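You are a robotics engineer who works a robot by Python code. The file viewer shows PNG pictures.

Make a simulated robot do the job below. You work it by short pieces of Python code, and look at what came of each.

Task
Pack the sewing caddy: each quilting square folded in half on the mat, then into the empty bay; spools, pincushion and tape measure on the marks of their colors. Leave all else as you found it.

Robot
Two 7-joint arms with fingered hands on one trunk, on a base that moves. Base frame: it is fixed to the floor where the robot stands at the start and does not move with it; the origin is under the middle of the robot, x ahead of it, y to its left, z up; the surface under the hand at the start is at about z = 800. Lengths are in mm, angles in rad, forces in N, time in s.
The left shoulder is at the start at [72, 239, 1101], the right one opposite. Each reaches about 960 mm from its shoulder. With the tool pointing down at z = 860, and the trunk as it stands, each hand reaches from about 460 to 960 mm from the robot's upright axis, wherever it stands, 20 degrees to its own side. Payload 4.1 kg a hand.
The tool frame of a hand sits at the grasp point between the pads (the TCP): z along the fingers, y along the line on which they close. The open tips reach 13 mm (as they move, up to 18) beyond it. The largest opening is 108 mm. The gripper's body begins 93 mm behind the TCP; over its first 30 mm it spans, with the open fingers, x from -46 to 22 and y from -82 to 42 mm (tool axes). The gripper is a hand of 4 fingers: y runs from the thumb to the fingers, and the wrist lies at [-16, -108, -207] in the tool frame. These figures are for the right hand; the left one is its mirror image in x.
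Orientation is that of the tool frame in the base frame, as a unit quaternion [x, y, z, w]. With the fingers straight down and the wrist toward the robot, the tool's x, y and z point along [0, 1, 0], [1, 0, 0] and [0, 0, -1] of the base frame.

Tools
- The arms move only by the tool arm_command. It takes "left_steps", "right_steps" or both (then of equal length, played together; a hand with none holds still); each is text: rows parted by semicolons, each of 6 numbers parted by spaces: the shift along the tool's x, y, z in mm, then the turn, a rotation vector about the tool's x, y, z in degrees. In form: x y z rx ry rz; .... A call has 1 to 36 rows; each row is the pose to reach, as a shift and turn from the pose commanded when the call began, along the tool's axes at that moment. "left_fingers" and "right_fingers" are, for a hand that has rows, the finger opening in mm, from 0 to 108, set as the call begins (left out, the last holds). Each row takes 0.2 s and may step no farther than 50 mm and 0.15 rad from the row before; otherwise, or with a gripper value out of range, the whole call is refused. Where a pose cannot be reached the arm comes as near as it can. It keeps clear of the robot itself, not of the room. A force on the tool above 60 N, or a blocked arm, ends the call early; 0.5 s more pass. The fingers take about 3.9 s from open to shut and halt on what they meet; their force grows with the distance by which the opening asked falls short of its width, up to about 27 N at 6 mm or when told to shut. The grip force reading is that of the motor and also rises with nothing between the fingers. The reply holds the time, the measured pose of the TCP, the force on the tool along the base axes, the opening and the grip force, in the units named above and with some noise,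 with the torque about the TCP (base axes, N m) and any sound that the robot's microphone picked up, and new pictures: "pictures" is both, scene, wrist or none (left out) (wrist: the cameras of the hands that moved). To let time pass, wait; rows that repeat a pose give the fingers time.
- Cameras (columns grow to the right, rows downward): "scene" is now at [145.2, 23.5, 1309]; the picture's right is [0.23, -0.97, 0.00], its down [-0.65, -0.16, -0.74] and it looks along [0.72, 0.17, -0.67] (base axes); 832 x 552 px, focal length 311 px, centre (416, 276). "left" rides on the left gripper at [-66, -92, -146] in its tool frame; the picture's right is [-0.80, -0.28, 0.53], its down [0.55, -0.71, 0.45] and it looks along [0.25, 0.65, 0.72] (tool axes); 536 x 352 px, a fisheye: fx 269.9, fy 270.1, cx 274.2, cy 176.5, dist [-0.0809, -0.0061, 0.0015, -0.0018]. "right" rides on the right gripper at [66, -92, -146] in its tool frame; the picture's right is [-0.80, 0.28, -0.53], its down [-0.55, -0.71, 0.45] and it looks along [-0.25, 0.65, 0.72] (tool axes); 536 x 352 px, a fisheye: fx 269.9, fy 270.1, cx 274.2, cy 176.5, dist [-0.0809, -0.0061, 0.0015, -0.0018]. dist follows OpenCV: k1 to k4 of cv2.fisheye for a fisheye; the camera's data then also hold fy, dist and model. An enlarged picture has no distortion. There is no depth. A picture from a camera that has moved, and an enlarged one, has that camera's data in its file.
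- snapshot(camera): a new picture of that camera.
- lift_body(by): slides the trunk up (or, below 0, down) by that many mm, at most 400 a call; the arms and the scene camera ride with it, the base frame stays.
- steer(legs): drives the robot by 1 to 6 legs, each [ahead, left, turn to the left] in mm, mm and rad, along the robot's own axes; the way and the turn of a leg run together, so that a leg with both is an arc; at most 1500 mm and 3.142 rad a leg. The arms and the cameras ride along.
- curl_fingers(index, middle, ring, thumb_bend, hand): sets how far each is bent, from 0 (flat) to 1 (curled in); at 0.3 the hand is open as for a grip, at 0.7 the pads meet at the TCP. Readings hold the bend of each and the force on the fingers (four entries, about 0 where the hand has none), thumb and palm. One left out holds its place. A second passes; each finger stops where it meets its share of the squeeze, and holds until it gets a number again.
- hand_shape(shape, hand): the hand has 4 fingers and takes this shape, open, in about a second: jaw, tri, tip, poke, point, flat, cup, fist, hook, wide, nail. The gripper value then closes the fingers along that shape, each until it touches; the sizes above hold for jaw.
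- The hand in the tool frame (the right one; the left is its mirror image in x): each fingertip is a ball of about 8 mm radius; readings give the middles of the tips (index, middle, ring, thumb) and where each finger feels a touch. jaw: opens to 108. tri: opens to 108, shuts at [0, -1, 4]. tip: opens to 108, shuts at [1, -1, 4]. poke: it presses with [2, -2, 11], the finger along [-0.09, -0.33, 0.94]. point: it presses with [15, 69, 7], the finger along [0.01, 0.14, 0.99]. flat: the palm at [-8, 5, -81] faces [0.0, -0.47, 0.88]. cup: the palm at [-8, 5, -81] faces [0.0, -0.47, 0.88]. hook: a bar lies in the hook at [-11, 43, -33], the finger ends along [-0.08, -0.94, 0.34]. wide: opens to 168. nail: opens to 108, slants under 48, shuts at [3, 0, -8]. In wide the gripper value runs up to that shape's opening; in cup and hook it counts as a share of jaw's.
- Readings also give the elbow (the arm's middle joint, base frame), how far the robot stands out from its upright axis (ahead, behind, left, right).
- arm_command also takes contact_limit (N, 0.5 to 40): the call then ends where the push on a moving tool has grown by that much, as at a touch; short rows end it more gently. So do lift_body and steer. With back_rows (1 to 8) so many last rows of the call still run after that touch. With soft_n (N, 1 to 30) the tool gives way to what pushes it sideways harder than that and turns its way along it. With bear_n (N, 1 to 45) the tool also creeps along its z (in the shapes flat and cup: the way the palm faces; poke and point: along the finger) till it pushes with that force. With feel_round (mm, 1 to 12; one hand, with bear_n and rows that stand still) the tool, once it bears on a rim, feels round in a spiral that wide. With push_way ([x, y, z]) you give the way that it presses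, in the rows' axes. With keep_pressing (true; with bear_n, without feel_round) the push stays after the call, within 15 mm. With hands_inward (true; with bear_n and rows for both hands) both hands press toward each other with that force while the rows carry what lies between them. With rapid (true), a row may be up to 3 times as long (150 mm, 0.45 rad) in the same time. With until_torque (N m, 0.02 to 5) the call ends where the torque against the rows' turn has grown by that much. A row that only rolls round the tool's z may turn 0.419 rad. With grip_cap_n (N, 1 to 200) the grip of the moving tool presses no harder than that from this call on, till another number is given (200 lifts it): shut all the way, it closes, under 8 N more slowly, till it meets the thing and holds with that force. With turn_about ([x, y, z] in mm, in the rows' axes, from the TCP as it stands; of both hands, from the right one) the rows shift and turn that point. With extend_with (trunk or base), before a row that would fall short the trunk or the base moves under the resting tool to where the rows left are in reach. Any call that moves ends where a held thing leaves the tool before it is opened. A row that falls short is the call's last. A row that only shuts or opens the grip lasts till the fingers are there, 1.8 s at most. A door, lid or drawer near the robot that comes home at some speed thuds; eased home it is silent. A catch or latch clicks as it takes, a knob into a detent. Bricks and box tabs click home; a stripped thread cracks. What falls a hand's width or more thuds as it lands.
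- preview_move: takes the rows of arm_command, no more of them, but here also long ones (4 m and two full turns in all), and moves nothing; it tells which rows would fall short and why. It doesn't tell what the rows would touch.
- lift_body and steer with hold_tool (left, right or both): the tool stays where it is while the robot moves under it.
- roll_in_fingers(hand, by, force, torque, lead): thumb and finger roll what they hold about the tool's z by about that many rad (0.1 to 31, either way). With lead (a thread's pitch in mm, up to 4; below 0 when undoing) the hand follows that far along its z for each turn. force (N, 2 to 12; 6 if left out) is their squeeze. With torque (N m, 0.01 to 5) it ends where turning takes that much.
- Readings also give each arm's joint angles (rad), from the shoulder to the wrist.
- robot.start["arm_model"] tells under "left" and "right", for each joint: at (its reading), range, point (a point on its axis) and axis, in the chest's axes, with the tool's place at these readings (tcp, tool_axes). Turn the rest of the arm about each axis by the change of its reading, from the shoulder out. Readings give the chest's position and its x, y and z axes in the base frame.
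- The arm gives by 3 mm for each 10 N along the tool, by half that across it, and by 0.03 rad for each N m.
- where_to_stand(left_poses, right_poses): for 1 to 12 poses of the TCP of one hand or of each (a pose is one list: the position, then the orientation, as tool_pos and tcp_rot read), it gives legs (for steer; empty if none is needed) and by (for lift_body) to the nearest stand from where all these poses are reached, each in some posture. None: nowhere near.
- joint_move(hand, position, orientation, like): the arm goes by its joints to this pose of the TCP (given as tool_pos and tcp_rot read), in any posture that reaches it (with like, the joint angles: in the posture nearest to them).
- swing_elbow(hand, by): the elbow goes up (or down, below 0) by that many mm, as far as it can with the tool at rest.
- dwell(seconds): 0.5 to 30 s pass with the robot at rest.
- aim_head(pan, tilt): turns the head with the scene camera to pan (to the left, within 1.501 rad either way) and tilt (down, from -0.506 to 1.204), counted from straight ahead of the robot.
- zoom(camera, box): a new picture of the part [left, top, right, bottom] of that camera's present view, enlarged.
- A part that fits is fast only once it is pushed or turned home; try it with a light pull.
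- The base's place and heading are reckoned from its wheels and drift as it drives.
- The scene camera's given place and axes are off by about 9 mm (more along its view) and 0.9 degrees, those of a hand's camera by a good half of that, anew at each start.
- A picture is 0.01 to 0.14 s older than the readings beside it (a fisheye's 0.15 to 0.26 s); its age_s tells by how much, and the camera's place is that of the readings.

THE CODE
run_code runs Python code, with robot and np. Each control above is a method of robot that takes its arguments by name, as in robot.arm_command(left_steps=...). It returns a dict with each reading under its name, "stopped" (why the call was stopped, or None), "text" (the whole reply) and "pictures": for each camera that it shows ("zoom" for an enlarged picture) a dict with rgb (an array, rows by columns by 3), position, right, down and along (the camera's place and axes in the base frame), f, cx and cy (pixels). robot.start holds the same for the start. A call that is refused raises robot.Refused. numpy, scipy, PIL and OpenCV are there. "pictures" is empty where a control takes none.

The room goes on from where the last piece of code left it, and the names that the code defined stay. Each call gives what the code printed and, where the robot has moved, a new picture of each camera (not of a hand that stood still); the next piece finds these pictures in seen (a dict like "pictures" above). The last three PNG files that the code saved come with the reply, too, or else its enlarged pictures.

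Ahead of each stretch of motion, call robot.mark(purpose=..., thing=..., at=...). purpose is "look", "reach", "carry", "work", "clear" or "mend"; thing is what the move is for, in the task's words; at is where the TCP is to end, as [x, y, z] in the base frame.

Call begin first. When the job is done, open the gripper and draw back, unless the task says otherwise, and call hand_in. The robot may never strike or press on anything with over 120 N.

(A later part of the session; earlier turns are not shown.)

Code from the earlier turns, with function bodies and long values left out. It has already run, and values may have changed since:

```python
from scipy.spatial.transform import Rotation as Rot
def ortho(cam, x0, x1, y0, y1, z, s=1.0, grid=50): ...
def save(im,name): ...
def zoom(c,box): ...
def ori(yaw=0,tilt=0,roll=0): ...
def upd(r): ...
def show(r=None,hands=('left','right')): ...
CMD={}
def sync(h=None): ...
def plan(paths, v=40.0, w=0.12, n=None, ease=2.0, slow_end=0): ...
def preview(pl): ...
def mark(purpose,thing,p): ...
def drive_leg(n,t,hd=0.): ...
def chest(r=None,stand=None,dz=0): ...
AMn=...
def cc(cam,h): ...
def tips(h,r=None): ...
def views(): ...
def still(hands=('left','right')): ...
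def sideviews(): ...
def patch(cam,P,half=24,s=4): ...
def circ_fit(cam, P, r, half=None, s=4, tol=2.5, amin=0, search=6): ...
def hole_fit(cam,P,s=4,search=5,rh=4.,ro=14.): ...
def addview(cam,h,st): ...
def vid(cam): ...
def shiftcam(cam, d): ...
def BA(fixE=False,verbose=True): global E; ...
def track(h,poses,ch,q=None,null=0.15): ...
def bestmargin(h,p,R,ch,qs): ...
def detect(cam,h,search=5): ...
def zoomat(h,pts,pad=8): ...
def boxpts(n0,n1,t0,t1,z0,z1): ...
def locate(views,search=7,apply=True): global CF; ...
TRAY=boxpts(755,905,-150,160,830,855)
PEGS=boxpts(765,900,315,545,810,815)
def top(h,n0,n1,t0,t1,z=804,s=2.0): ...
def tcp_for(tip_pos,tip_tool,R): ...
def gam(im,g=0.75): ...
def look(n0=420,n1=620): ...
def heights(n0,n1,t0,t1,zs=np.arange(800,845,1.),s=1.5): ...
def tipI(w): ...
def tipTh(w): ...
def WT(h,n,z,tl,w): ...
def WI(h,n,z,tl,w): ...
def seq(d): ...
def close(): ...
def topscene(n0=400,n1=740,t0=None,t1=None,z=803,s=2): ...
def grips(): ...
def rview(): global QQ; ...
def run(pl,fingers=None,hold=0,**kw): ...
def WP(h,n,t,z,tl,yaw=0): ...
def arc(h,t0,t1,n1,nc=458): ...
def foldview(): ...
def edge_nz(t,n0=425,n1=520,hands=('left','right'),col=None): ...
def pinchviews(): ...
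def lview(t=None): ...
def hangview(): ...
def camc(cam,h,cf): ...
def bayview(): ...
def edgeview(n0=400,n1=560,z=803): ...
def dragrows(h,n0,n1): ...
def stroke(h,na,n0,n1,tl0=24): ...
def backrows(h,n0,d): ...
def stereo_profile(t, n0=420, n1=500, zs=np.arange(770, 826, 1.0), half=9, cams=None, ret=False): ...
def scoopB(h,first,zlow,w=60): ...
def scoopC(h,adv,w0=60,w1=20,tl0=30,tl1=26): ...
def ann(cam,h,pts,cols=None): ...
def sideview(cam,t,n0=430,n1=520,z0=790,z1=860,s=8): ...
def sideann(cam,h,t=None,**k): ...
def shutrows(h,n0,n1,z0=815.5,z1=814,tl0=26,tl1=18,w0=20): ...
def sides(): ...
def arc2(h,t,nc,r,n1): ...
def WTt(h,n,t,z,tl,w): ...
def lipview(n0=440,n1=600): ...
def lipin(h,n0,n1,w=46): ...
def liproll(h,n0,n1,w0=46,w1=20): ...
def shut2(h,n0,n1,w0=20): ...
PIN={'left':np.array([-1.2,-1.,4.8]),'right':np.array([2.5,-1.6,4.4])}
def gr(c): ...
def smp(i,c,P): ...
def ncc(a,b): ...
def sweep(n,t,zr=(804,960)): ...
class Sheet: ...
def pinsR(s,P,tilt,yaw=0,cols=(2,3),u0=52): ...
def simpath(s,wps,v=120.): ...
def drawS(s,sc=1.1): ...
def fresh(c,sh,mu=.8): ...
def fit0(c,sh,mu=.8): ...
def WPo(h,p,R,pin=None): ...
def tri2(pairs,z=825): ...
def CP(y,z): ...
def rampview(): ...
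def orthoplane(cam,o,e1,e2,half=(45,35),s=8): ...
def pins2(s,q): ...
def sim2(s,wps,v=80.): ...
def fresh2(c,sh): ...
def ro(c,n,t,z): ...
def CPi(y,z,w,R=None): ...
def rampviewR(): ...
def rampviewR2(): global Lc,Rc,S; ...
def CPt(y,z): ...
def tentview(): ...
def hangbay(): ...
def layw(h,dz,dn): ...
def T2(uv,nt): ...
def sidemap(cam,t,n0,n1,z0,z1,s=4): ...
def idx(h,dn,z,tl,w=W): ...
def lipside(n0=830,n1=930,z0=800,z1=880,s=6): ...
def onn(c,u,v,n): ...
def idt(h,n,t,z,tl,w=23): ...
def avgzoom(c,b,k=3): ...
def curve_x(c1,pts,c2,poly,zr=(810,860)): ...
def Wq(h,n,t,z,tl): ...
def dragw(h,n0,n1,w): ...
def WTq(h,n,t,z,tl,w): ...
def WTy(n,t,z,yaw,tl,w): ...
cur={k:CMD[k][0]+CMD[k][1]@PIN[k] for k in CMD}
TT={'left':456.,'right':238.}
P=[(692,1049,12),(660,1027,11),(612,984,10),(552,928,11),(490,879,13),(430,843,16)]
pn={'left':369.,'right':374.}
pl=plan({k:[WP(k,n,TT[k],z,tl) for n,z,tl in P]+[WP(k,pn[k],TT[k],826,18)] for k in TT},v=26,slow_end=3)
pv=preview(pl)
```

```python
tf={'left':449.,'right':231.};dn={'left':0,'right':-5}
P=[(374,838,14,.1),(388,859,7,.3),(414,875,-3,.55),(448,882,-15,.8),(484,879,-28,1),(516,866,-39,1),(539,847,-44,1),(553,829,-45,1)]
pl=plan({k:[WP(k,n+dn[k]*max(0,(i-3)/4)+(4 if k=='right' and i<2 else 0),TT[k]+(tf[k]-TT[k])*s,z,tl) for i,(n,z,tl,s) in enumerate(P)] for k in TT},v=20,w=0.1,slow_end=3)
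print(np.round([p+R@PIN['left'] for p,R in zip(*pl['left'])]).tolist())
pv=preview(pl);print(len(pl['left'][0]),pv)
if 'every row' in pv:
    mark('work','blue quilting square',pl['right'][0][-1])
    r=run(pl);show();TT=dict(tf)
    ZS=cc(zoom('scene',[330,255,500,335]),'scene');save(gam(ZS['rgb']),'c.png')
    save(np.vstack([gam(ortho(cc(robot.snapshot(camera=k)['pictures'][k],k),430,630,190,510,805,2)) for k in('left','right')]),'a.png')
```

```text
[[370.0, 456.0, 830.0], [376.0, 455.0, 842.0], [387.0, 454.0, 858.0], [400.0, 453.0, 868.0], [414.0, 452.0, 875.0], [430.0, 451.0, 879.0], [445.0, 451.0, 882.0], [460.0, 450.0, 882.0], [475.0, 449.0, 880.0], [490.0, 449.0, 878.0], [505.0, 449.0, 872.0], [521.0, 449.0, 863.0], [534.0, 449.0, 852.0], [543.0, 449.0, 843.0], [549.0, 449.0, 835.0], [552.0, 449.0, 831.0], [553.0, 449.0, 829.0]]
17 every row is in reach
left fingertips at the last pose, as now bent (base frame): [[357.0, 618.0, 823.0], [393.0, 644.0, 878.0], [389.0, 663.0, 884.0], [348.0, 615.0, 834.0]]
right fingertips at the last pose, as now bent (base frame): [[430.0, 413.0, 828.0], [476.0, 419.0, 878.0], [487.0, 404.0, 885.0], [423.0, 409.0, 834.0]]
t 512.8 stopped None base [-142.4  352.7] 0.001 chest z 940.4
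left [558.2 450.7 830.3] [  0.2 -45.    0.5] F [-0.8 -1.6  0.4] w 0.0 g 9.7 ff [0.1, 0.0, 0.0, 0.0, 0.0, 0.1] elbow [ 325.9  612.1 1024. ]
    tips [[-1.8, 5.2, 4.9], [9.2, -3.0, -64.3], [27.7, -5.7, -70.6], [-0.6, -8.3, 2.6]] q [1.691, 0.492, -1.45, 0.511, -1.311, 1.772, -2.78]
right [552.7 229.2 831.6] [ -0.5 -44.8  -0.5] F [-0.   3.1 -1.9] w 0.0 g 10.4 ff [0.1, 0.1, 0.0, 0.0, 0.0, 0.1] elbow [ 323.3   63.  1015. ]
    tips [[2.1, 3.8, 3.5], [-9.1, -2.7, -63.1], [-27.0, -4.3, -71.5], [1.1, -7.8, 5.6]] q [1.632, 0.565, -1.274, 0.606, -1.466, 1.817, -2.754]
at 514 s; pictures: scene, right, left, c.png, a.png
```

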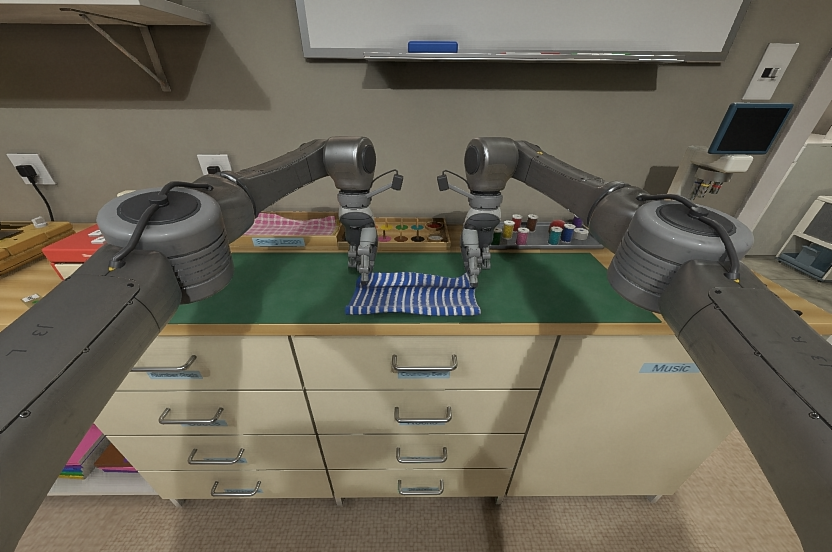

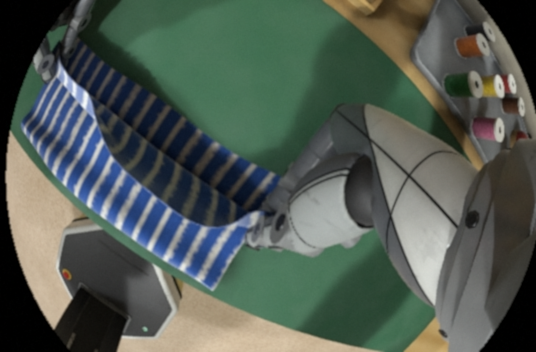

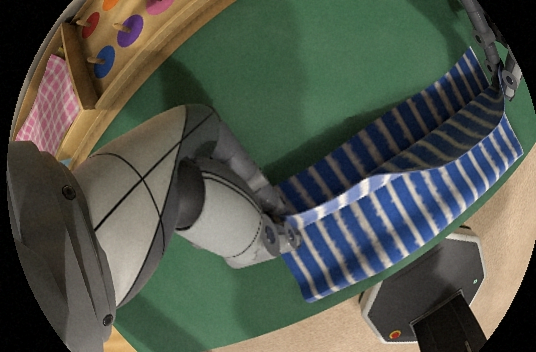

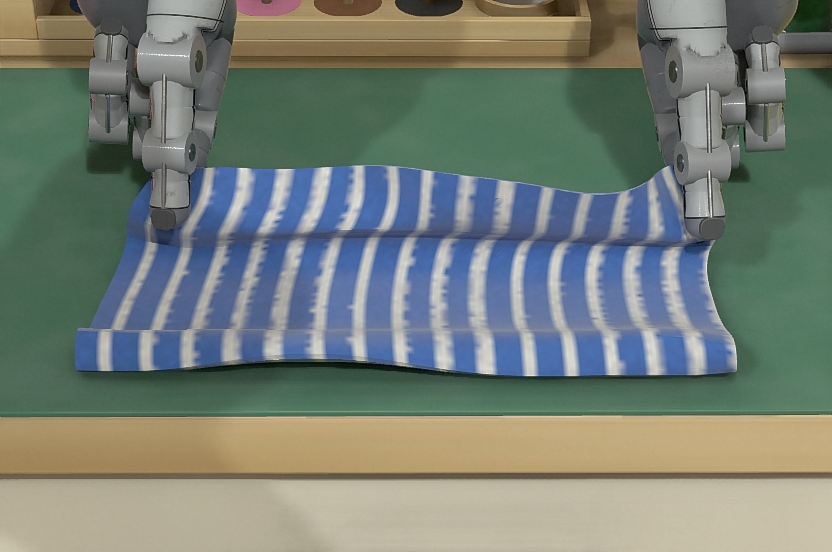

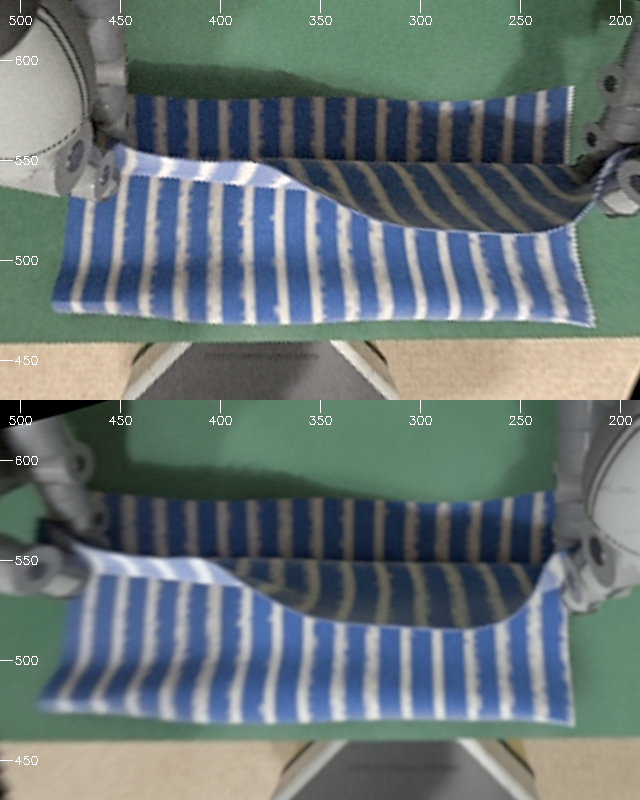

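```python
pin={k:PIN[k]+[0,0,6] for k in TT};P0={k:CMD[k][0]+CMD[k][1]@pin[k] for k in TT};print(P0)
ang={'left':-12,'right':28}
pl=seq({k:[WPo(k,P0[k]+np.array([3*s,0,0]),ori(0,-45-3*s)@Rot.from_euler('y',ang[k]*s,degrees=True).as_matrix(),pin[k]) for s in(.12,.36,.64,.88,1)] for k in TT})
pv=preview(pl);print(pv)
if 'every row' in pv:
    mark('work','blue quilting square',pl['right'][0][-1])
    r=run(pl);show()
    ZS=cc(zoom('scene',[330,255,500,335]),'scene');save(gam(ZS['rgb']),'c.png')
    save(np.vstack([gam(ortho(cc(robot.snapshot(camera=k)['pictures'][k],k),430,630,190,510,805,2)) for k in('left','right')]),'a.png')
```

```text
{'left': array([548.8, 449. , 824.8]), 'right': array([543.8, 231. , 824.8])}
every row is in reach
left fingertips at the last pose, as now bent (base frame): [[359.0, 620.0, 823.0], [390.0, 659.0, 872.0], [383.0, 678.0, 876.0], [352.0, 618.0, 833.0]]
right fingertips at the last pose, as now bent (base frame): [[435.0, 411.0, 826.0], [484.0, 386.0, 866.0], [490.0, 367.0, 866.0], [427.0, 408.0, 833.0]]
t 519.7 stopped None base [-142.4  352.7] 0.001 chest z 940.4
left [561.4 452.5 828.6] [  0.2 -48.3 -11.9] F [ 0.6 -1.   1.8] w 0.0 g 9.7 ff [0.0, 0.0, 0.0, 0.0, 0.1, 0.0] elbow [ 325.7  635.9 1007. ]
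    tips [[-1.8, 5.2, 4.9], [9.2, -3.0, -64.3], [27.7, -5.7, -70.6], [-0.6, -8.3, 2.6]] q [1.628, 0.538, -1.377, 0.501, -1.223, 1.758, -2.684]
right [553.6 224.4 829.9] [ -0.  -48.2  28. ] F [ 0.9  3.  -3.3] w 0.0 g 9.8 ff [0.0, 0.1, 0.1, 0.0, 0.0, 0.0] elbow [305.7 -16.1 970. ]
    tips [[2.1, 3.8, 3.5], [-9.1, -2.7, -63.1], [-27.0, -4.3, -71.5], [1.1, -7.8, 5.6]] q [1.447, 0.728, -1.087, 0.77, -1.269, 1.677, -2.438]
at 520 s; pictures: scene, right, left, c.png, a.png
```

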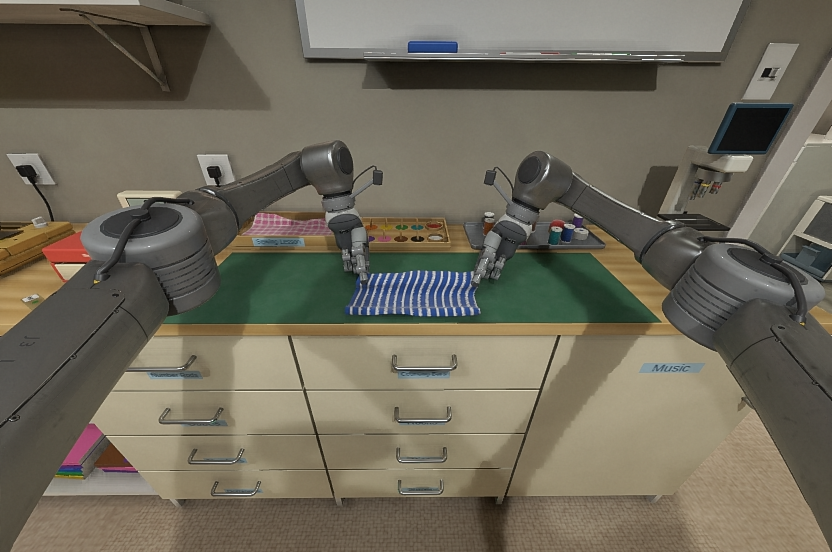

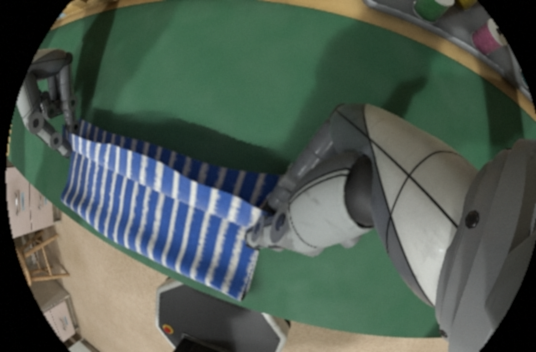

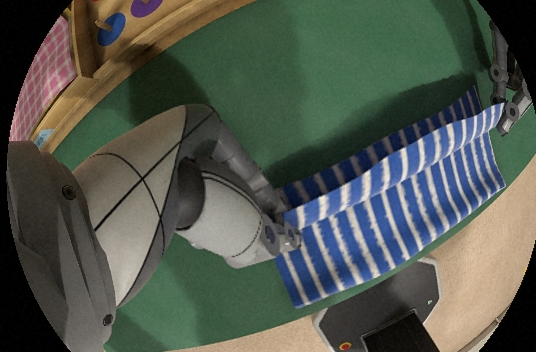

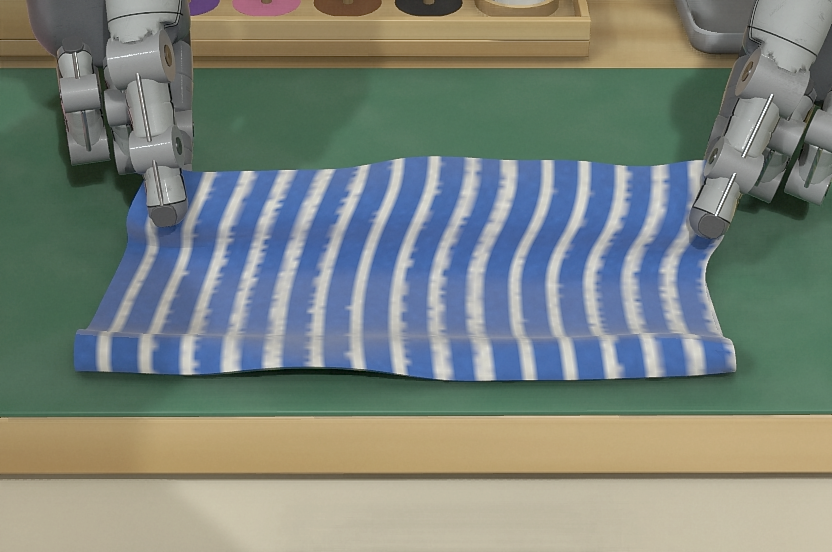

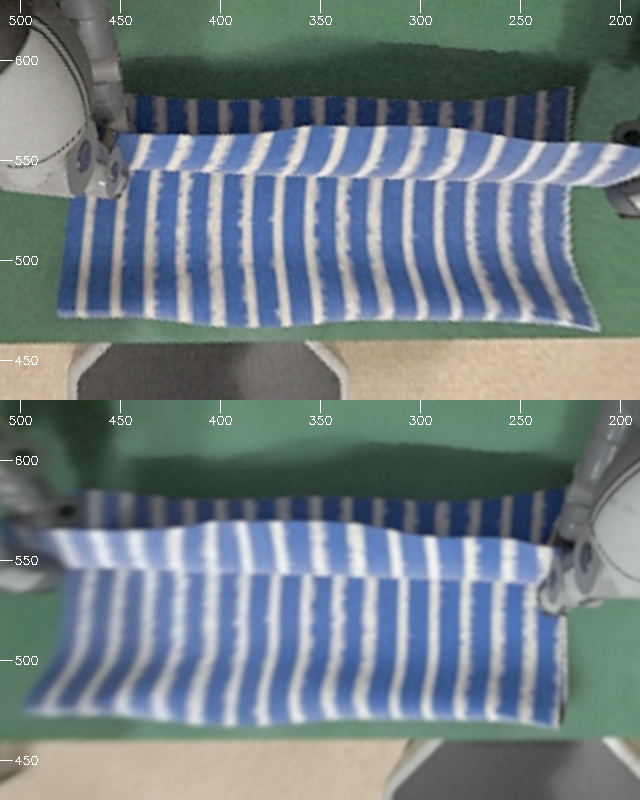

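```python
P0={k:CMD[k][0]+CMD[k][1]@pin[k] for k in TT}
S=[(2,2,-48,1),(6,4,-48,1),(12,6,-47,.95),(21,8,-45,.85),(32,12,-41,.7),(41,21,-35,.52),(43,36,-28,.35),(36,52,-21,.2),(21,62,-14,.08),(5,66,-8,.02),(-4,67,-5,0)]
pl=seq({k:[WPo(k,P0[k]+np.array([dn,(1-s)*(8 if k=='right' else 0),dz]),ori(0,tl)@Rot.from_euler('y',ang[k]*s,degrees=True).as_matrix(),pin[k]) for dn,dz,tl,s in S] for k in TT})
try:
    pv=preview(pl);print(pv)
    for k in TT:
        Rs=[CMD[k][1]]+pl[k][1];print([round(Rot.from_matrix(a.T@b).magnitude(),3) for a,b in zip(Rs[:-1],Rs[1:])])
except Exception as e: print(e)
```

```text
every row is in reach
left fingertips at the last pose, as now bent (base frame): [[355.0, 617.0, 896.0], [349.0, 626.0, 965.0], [340.0, 643.0, 973.0], [342.0, 613.0, 899.0]]
right fingertips at the last pose, as now bent (base frame): [[425.0, 419.0, 898.0], [428.0, 409.0, 965.0], [435.0, 392.0, 973.0], [415.0, 414.0, 898.0]]
[0.0, 0.0, 0.02, 0.041, 0.077, 0.111, 0.127, 0.126, 0.125, 0.105, 0.053]
[0.0, 0.0, 0.03, 0.06, 0.101, 0.137, 0.148, 0.142, 0.136, 0.109, 0.053]
at 520 s; pictures: scene
```

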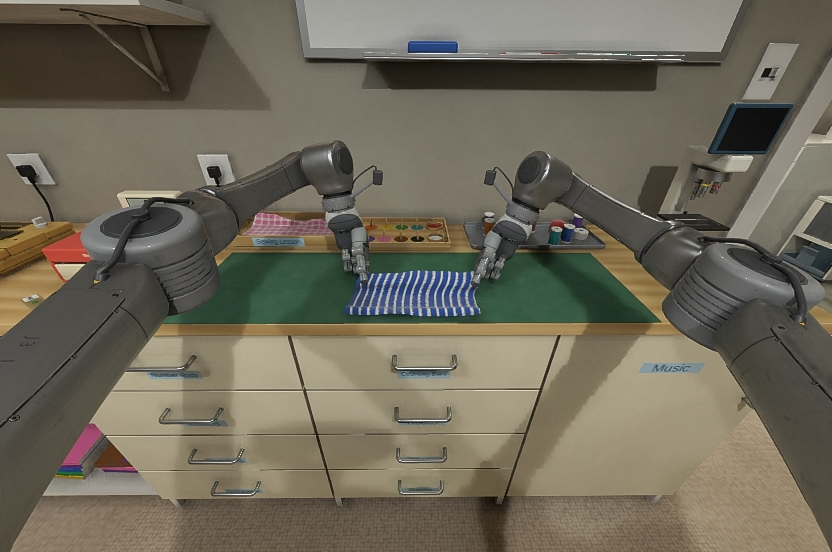

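```python
mark('clear','blue quilting square',pl['right'][0][-1])
r=run(pl,fingers=20);show()
ZS=cc(zoom('scene',[330,265,500,335]),'scene');save(gam(ZS['rgb']),'c.png')
OR={k:cc(robot.snapshot(camera=k)['pictures'][k],k) for k in('left','right')}
save(np.vstack([gam(ortho(OR[k],430,630,190,510,805,2.5,grid=20)) for k in('left','right')]),'a.png')
save(gam(topscene(430,630,190,510,805,s=2.5)),'b.png')
```

```text
t 522.5 stopped None base [-142.4  352.7] 0.001 chest z 940.6
left [551.  451.3 901.1] [-0.1 -4.6 -0.1] F [-1.1  0.5 -0.2] w 20.7 g 0.1 ff [0.0, 0.0, 0.0, 0.1, 0.0, 0.0] elbow [ 264.9  739.8 1118. ]
    tips [[-1.1, 17.0, 3.7], [10.1, -3.3, -51.3], [26.1, -7.2, -60.8], [0.5, -18.0, 2.8]] q [1.861, 0.906, -1.489, 1.407, -1.616, 1.262, -2.211]
right [544.8 236.8 902.4] [-0.  -4.6  0.2] F [ 3.2  0.1 -1. ] w 20.5 g 0.0 ff [0.0, 0.1, 0.0, 0.1, 0.1, 0.0] elbow [ 268.6  -55.1 1076. ]
    tips [[0.3, 18.7, 3.9], [-9.3, -4.1, -51.2], [-26.9, -6.4, -60.5], [-0.9, -18.8, 3.6]] q [1.707, 0.935, -1.236, 1.449, -1.749, 1.403, -2.239]
at 522 s; pictures: scene, right, left, c.png, a.png, b.png
```

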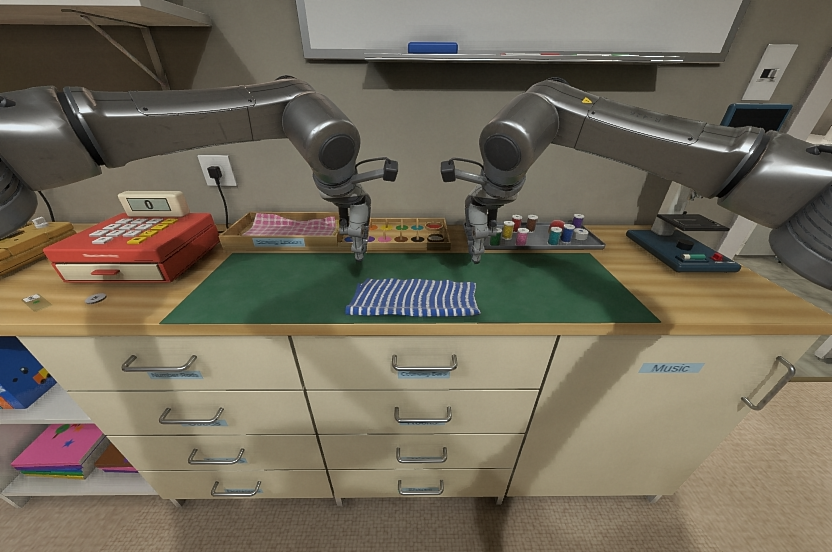

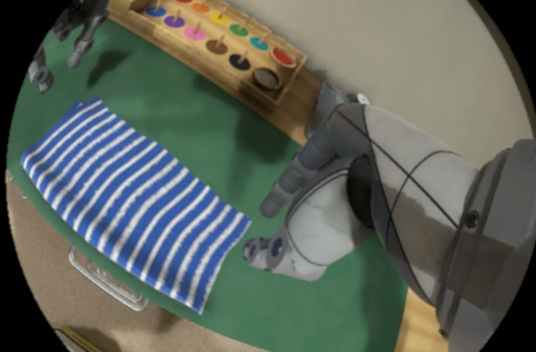

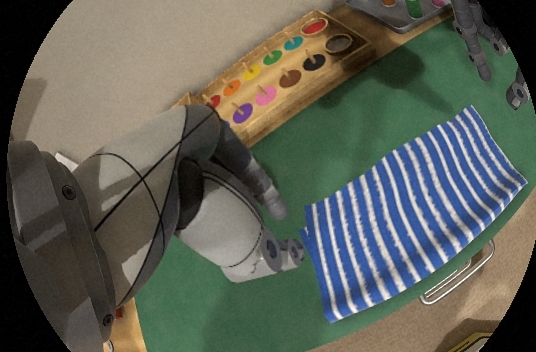

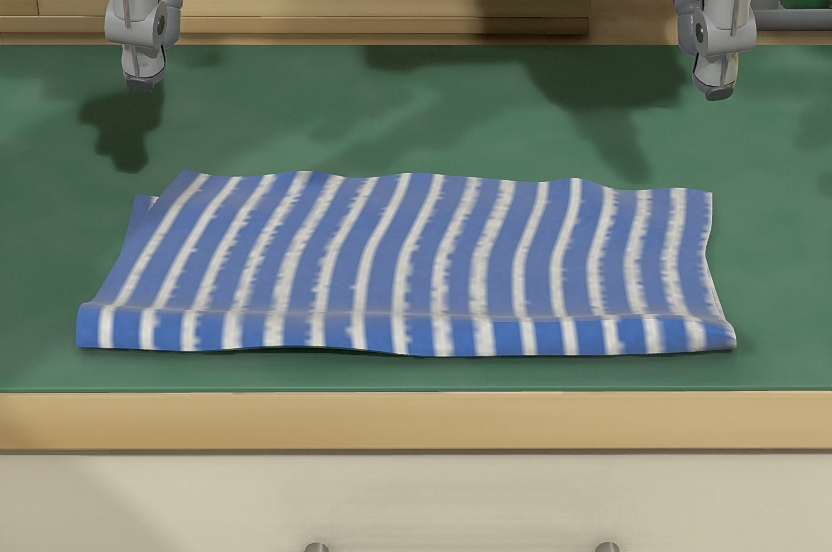

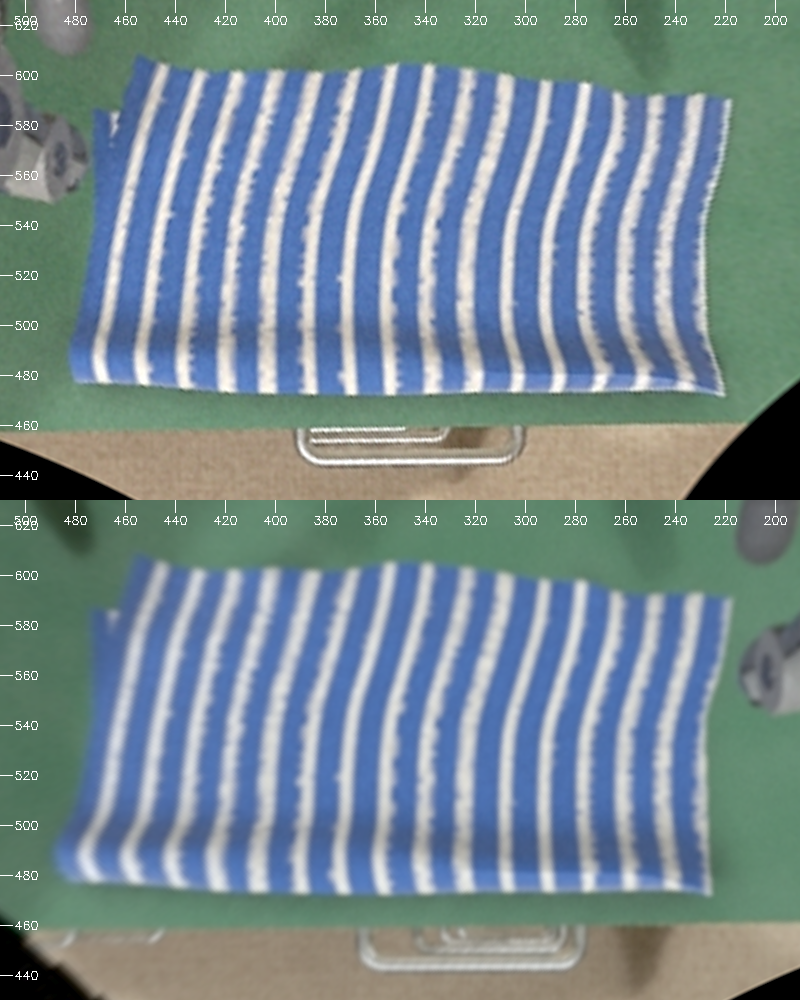

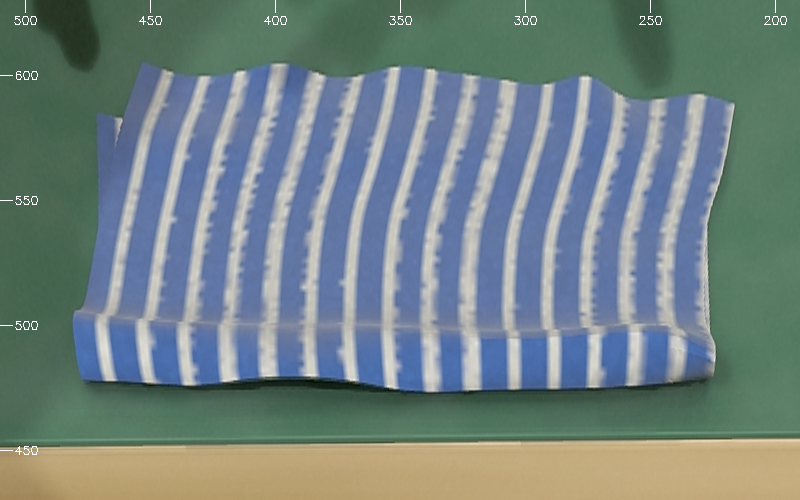

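```python
def WIt(n,t,z,tl,w=76): R=ori(0,tl);return (np.array([n,t,z])-R@tipI(w),R)
TT={'left':448.,'right':257.}
ap=plan({'left':[WIt(548,446,876,5),WIt(524,443,844,13),WIt(517,442,820,16)],'right':[WIt(540,245,878,5),WIt(512,254,850,13),WIt(500,257,832,16)]},n=10,ease=1.5)
dl=[WIt(517,442,813,16),WIt(516.5,442,810.3,16)]+[WIt(516-20*s,442+6*s,810,16+2*s) for s in(.12,.38,.68,.92,1)]
dr=[WIt(497,257,z,16) for z in(828,825,823,822,821,821,821)]
pl={'left':(list(ap['left'][0])+[a[0] for a in dl],list(ap['left'][1])+[a[1] for a in dl]),'right':(list(ap['right'][0])+[a[0] for a in dr],list(ap['right'][1])+[a[1] for a in dr])}
for k,(p,R) in enumerate(zip(*pl['left'])):
    w=min(76,20+5.7*(k+.5));print(k,(p+R@tipI(w))[[0,2]].round(1),(p+R@tipTh(w))[[0,2]].round(1))
pv=preview(pl);print(pv)
```

```text
0 [564.9 894.9] [526.3 899.4]
1 [553.6 890.7] [509.1 893.6]
2 [543.4 884.8] [493.1 885.6]
3 [534.8 878. ] [478.8 876. ]
4 [528.  870.3] [466.6 865.1]
5 [522.6 860.7] [455.8 851.8]
6 [518.2 849.3] [446.3 836.2]
7 [515.4 836.8] [438.5 819.6]
8 [514.3 823.7] [432.4 802.7]
9 [516.1 819.7] [429.  796.5]
10 [517. 813.] [428.1 789.3]
11 [516.5 810.3] [427.6 786.6]
12 [513.6 810. ] [424.8 785.9]
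13 [508.4 810. ] [419.8 785.1]
14 [502.4 810. ] [414.1 784.2]
15 [497.6 810. ] [409.5 783.4]
16 [496. 810.] [408.  783.2]
every row is in reach
left fingertips at the last pose, as now bent (base frame): [[274.0, 583.0, 801.0], [236.0, 579.0, 847.0], [224.0, 593.0, 854.0], [243.0, 572.0, 791.0]]
right fingertips at the last pose, as now bent (base frame): [[346.0, 407.0, 813.0], [316.0, 385.0, 860.0], [317.0, 366.0, 868.0], [313.0, 393.0, 804.0]]
at 522 s; pictures: scene
```

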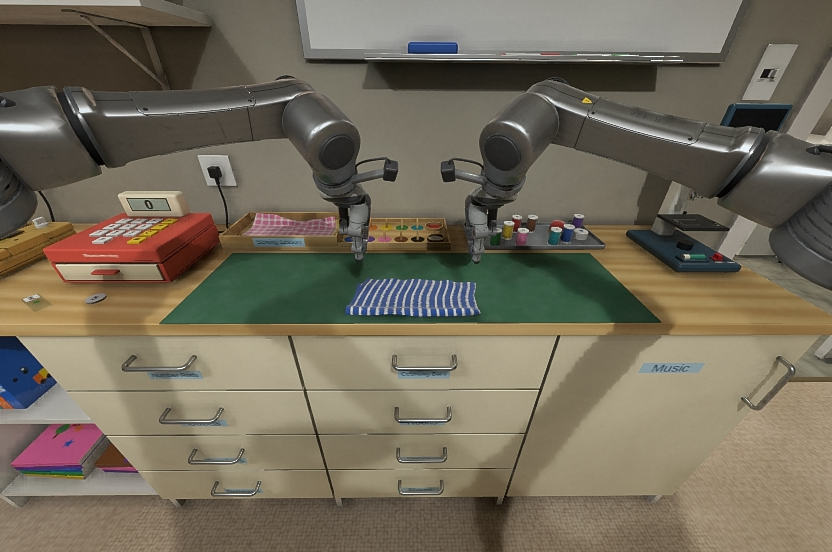

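```python
mark('work','blue quilting square',pl['left'][0][-1])
r=run(pl,fingers=76);show()
for k in TT: print(k,tips(k)[[0,3]].round(1).tolist())
def foldtop(n0=420,n1=630):
    OR={k:cc(robot.snapshot(camera=k)['pictures'][k],k) for k in('left','right')}
    save(np.vstack([gam(ortho(OR[k],n0,n1,190,510,805,2.2,grid=20)) for k in('left','right')]),'a.png')
    save(gam(topscene(n0,n1,190,510,805,s=2.5)),'b.png')
    return OR
OR=foldtop()
a=zoom('right',[30,20,190,130]);b=zoom('left',[360,20,520,130]);save(np.hstack([gam(a['rgb']),gam(b['rgb'])]),'c.png')
```

```text
t 526.3 stopped None base [-142.4  352.7] 0.001 chest z 940.2
left [450.8 448.6 800.5] [-0.2 18.2 -0.3] F [-0.9  0.8  2.7] w 76.8 g 0.1 ff [0.0, 0.0, 0.1, 0.0, 0.1, 0.0] elbow [ 255.2  769.5 1102. ]
    tips [[0.5, 45.8, 4.5], [9.9, -3.7, -50.4], [26.1, -7.2, -60.8], [5.1, -46.7, 2.7]] q [1.812, 0.979, -1.578, 2.157, -2.309, 1.328, -1.386]
right [451.4 256.6 811.8] [-0.  15.7  0.1] F [-0.3  0.2  0. ] w 74.1 g 0.1 ff [0.1, 0.0, 0.0, 0.0, 0.0, 0.1] elbow [ 259.   -84.7 1051. ]
    tips [[-0.5, 44.8, 3.2], [-9.3, -4.1, -51.2], [-26.9, -6.4, -60.5], [-5.3, -45.1, 1.6]] q [1.618, 1.0, -1.304, 2.129, -2.272, 1.442, -1.583]
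left [[495.8, 448.9, 810.5], [407.3, 453.9, 783.4]]
right [[495.3, 256.1, 820.9], [408.4, 251.4, 798.0]]
at 526 s; pictures: scene, right, left, a.png, b.png, c.png
```

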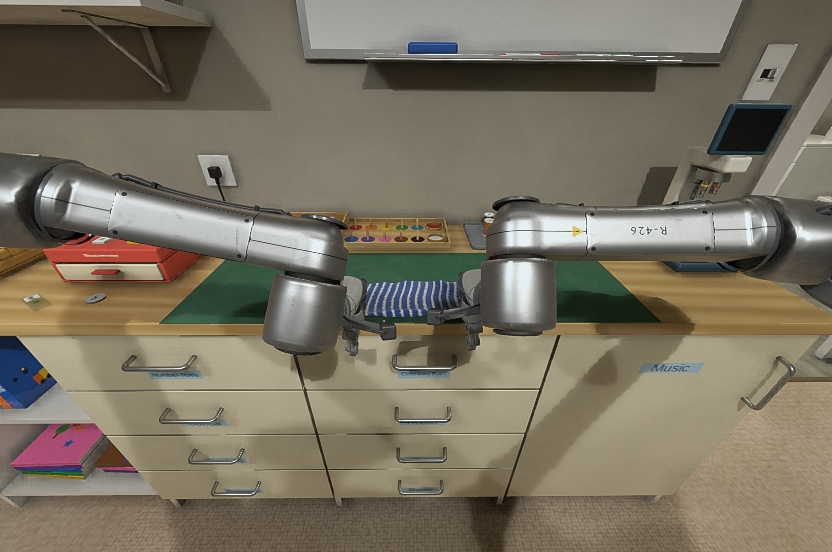

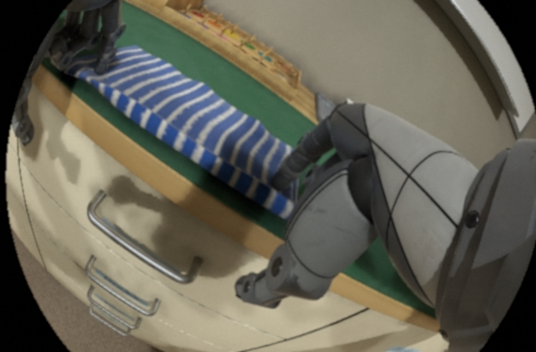

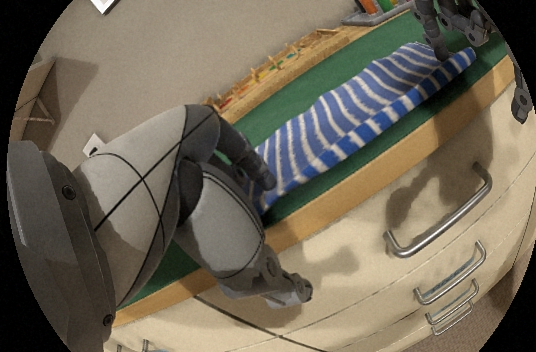

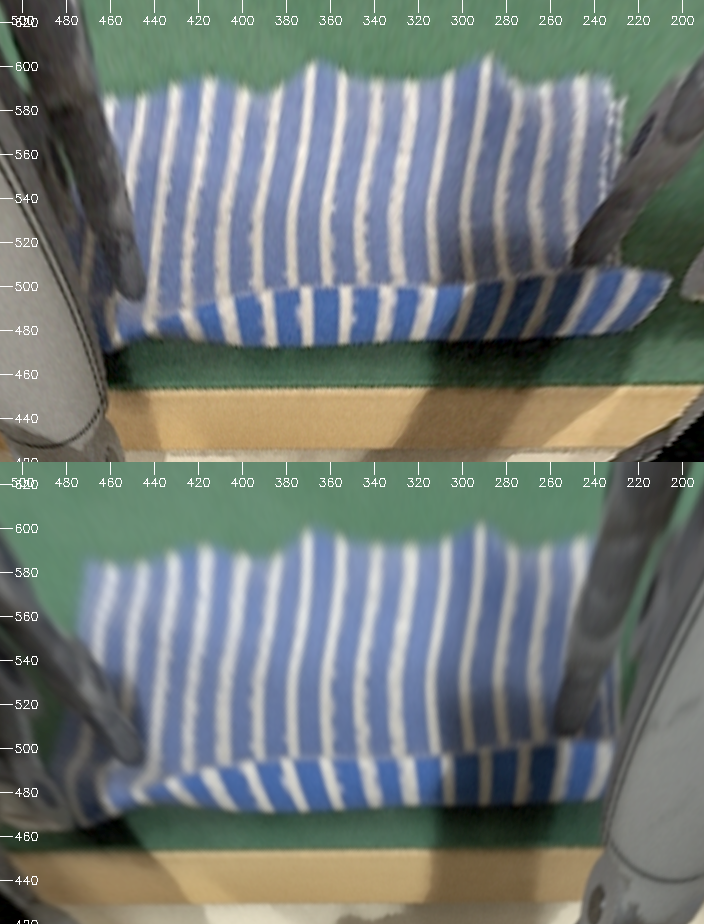

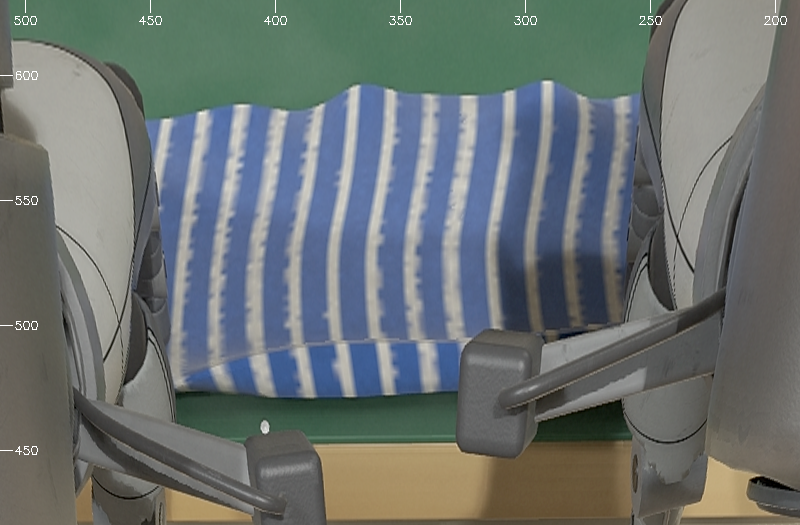

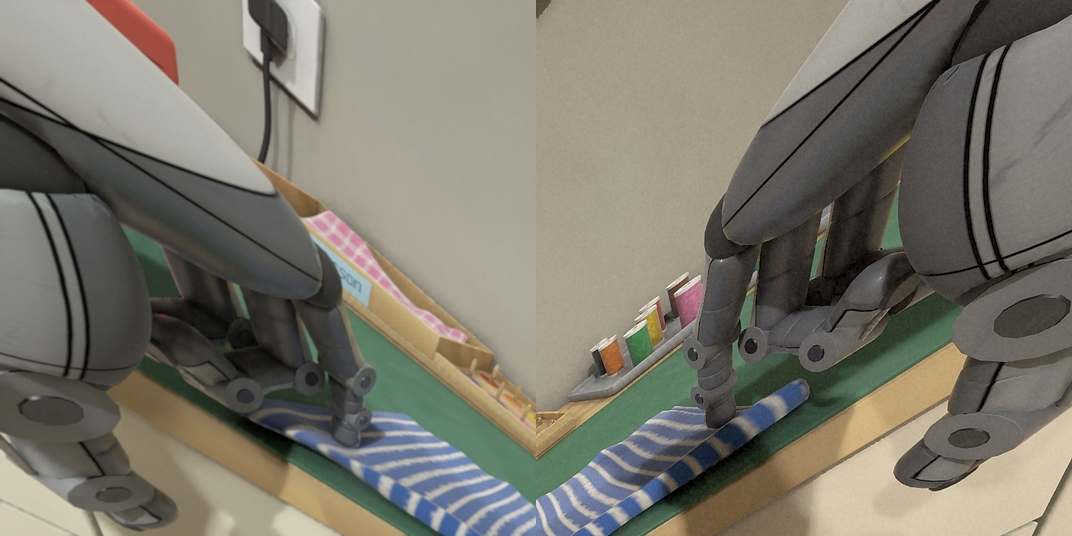

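```python
TT={'left':446.,'right':259.}
ws=[73,67.5,62,56,50.5,45,39,33.5,30,30]
zl=[814,819,822,823,823,823,822,820,818,817];zr=[821.5,822,823,823,823,823,822,820,818,817]
tl=[17,15,13,11,9.5,8,6.5,5.5,5,5];nn=[496.5,498,499,500,500,500,500,500,500,500]
pl=seq({'left':[WIt(n,448-0.2*i,z,t_,w) for i,(n,z,t_,w) in enumerate(zip(nn,zl,tl,ws))],'right':[WIt(n,257+0.2*i,z,min(t_,15.5),w) for i,(n,z,t_,w) in enumerate(zip(nn,zr,tl,ws))]})
for (p,R),w in zip(zip(*pl['left']),ws): print((p+R@tipTh(w))[[0,2]].round(1),end=' ')
mark('reach','blue quilting square',pl['right'][0][-1])
r=run(pl,fingers=30);show()
for k in TT: print(k,tips(k)[[0,3]].round(1).tolist())
sides()
save(gam(zoom('scene',[330,265,500,335])['rgb']),'c.png')
```

```text
[410.9 789.6] [416.9 799. ] [422.6 806.1] [429.  810.9] [434.1 813.7] [439.4 816.2] [445.2 817.5] [450.6 816.9] [454.  815.7] [454.  814.7] t 528.6 stopped None base [-142.4  352.7] 0.001 chest z 941.3
left [476.5 446.3 819.1] [-0.2  5.1 -0.3] F [-1.2 -0.1 -0.9] w 30.4 g 0.1 ff [0.0, 0.1, 0.0, 0.0, 0.0, 0.0] elbow [ 253.   769.3 1110. ]
    tips [[-0.4, 22.0, 3.9], [9.8, -3.5, -50.9], [26.1, -7.2, -60.8], [0.9, -22.9, 3.3]] q [1.829, 0.986, -1.557, 1.892, -1.965, 1.196, -1.712]
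right [476.4 258.4 818.3] [-0.2  5.1 -0.1] F [-0.9  0.4 -0.6] w 30.8 g 0.2 ff [0.0, 0.1, 0.1, 0.0, 0.0, 0.0] elbow [ 263.3  -76.7 1056. ]
    tips [[-0.4, 22.4, 5.3], [-8.3, -4.0, -49.7], [-26.5, -8.3, -59.1], [-0.7, -22.8, 3.4]] q [1.639, 0.979, -1.304, 1.902, -2.042, 1.361, -1.794]
left [[498.8, 445.8, 817.2], [454.0, 447.3, 813.8]]
right [[499.2, 257.9, 815.0], [454.0, 257.8, 812.9]]
at 529 s; pictures: scene, right, left, a.png, b.png, c.png
```

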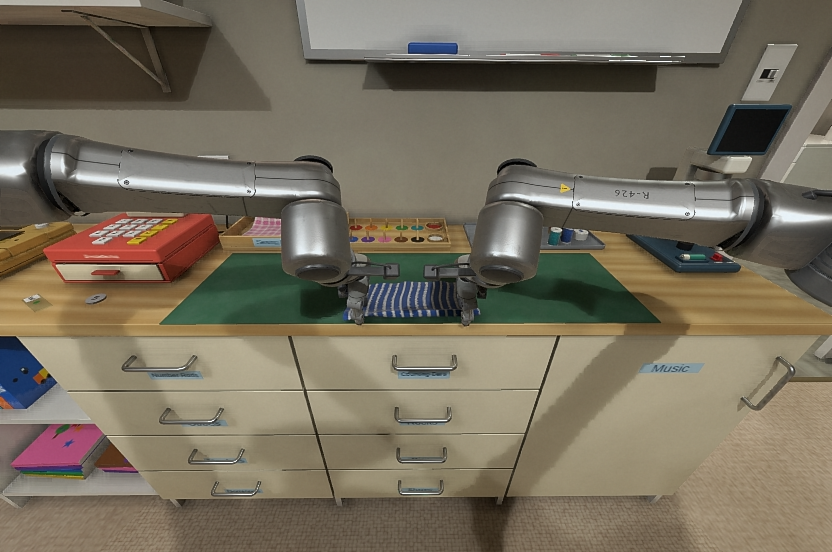

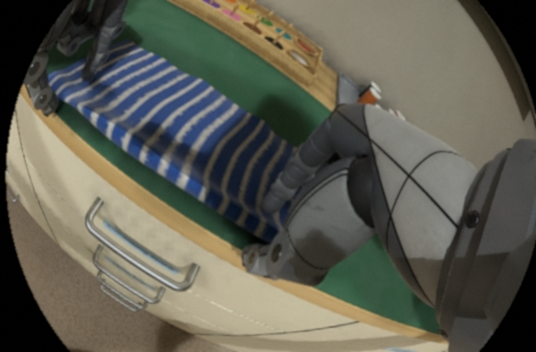

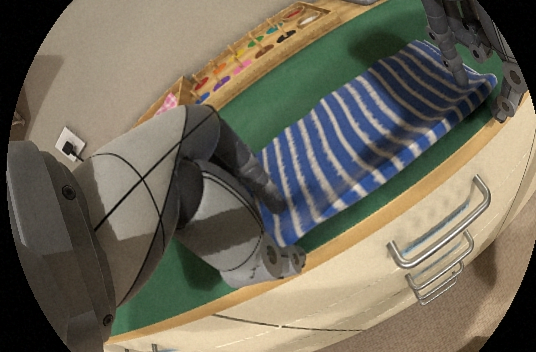

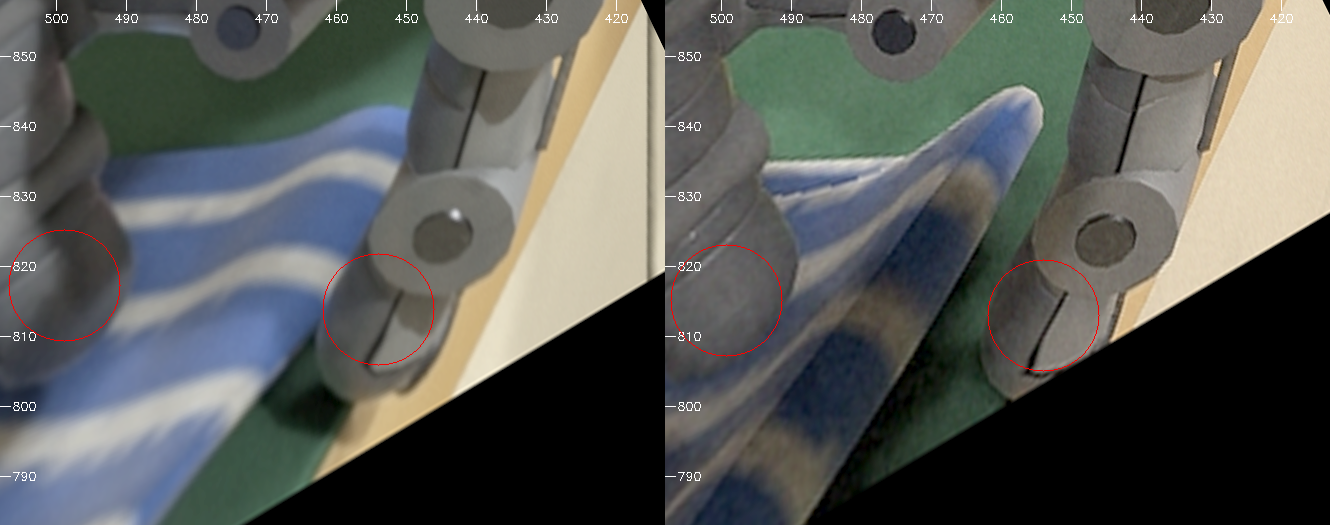

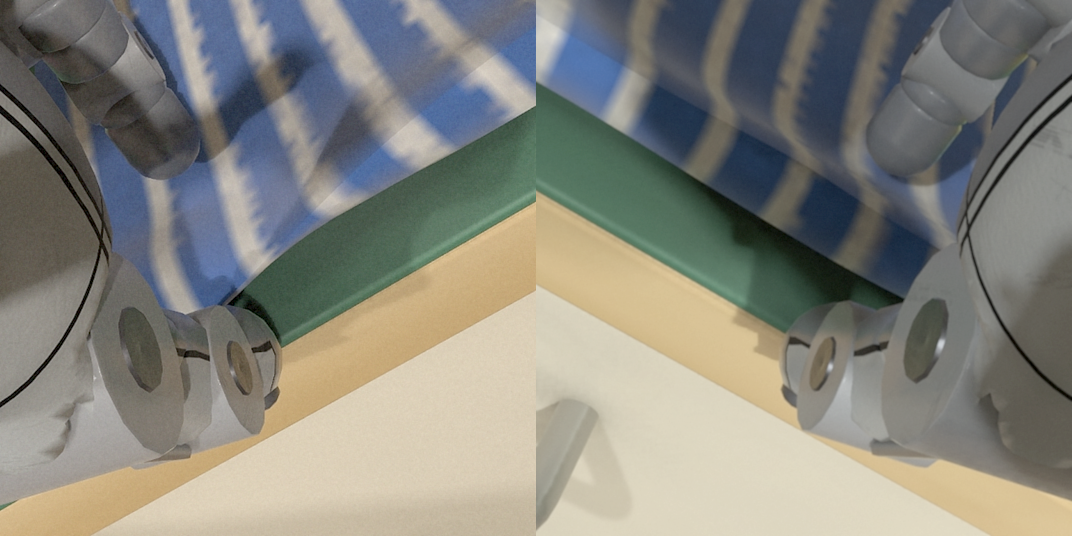

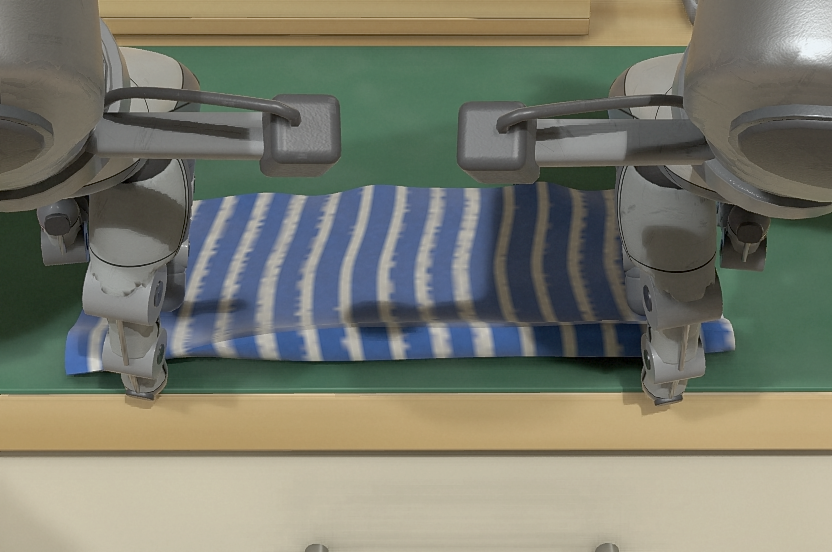

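```python
TT={'left':452.,'right':258.}
Lr=[WIt(n,t,z,tl,w) for n,t,z,tl,w in((495,446.5,820,6,33),(490,448,821,9,39),(485,450,820.5,13,44),(481.5,451.5,818,17,50),(480,452,814,20,56),(479.5,452,810,21,60),(479,452,808.8,21,60),(476,452,808.8,22,60),(471,452,808.8,23,60),(466,452,808.8,24,60),(463.5,452,808.8,25,60),(463,452,808.8,25,60))]
Rr=[WT('right',n,z,tl,30) for n,z,tl in((454.5,815.5,6),(456,815.5,7),(458,815.3,7),(460,815,7),(462,815,7),(464,814.8,7),(465.5,814.8,6),(466.5,814.8,5),(467,814.6,3),(467,814.5,1),(467,814.5,0),(467,814.5,0))]
pl=seq({'left':Lr,'right':Rr})
mark('reach','blue quilting square',pl['right'][0][-1])
r=run(pl,fingers={'left':60});show()
for k in TT: print(k,tips(k)[[0,3]].round(1).tolist())
OR=foldtop(410,620)
a=zoom('right',[25,45,125,125]);b=zoom('left',[440,45,536,135]);save(np.hstack([gam(a['rgb']),gam(b['rgb'])]),'c.png')
```

```text
t 531.5 stopped None base [-142.4  352.7] 0.001 chest z 940.5
left [427.6 452.1 797.8] [ 0.3 25.4 -0.4] F [1.  1.7 4.7] w 63.6 g 0.1 ff [0.1, 0.0, 0.1, 0.1, 0.0, 0.0] elbow [ 261.7  761.5 1099. ]
    tips [[0.4, 39.0, 3.5], [9.8, -3.5, -50.9], [26.1, -7.2, -60.8], [4.4, -38.6, 3.1]] q [1.808, 0.953, -1.6, 2.313, -2.475, 1.489, -1.222]
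right [489.8 257.9 817. ] [-0.1 -0.1 -0.2] F [-1.3  0.8 -1.8] w 31.0 g 0.1 ff [0.0, 0.1, 0.0, 0.0, 0.0, 0.0] elbow [ 268.1  -70.  1051. ]
    tips [[-0.4, 22.4, 5.3], [-8.3, -4.0, -49.7], [-26.5, -8.3, -59.1], [-0.7, -22.8, 3.4]] q [1.632, 0.956, -1.3, 1.778, -1.941, 1.346, -1.909]
left [[464.3, 452.6, 811.4], [394.0, 456.3, 778.4]]
right [[512.2, 257.4, 811.7], [467.0, 257.2, 813.7]]
at 531 s; pictures: scene, right, left, a.png, b.png, c.png
```

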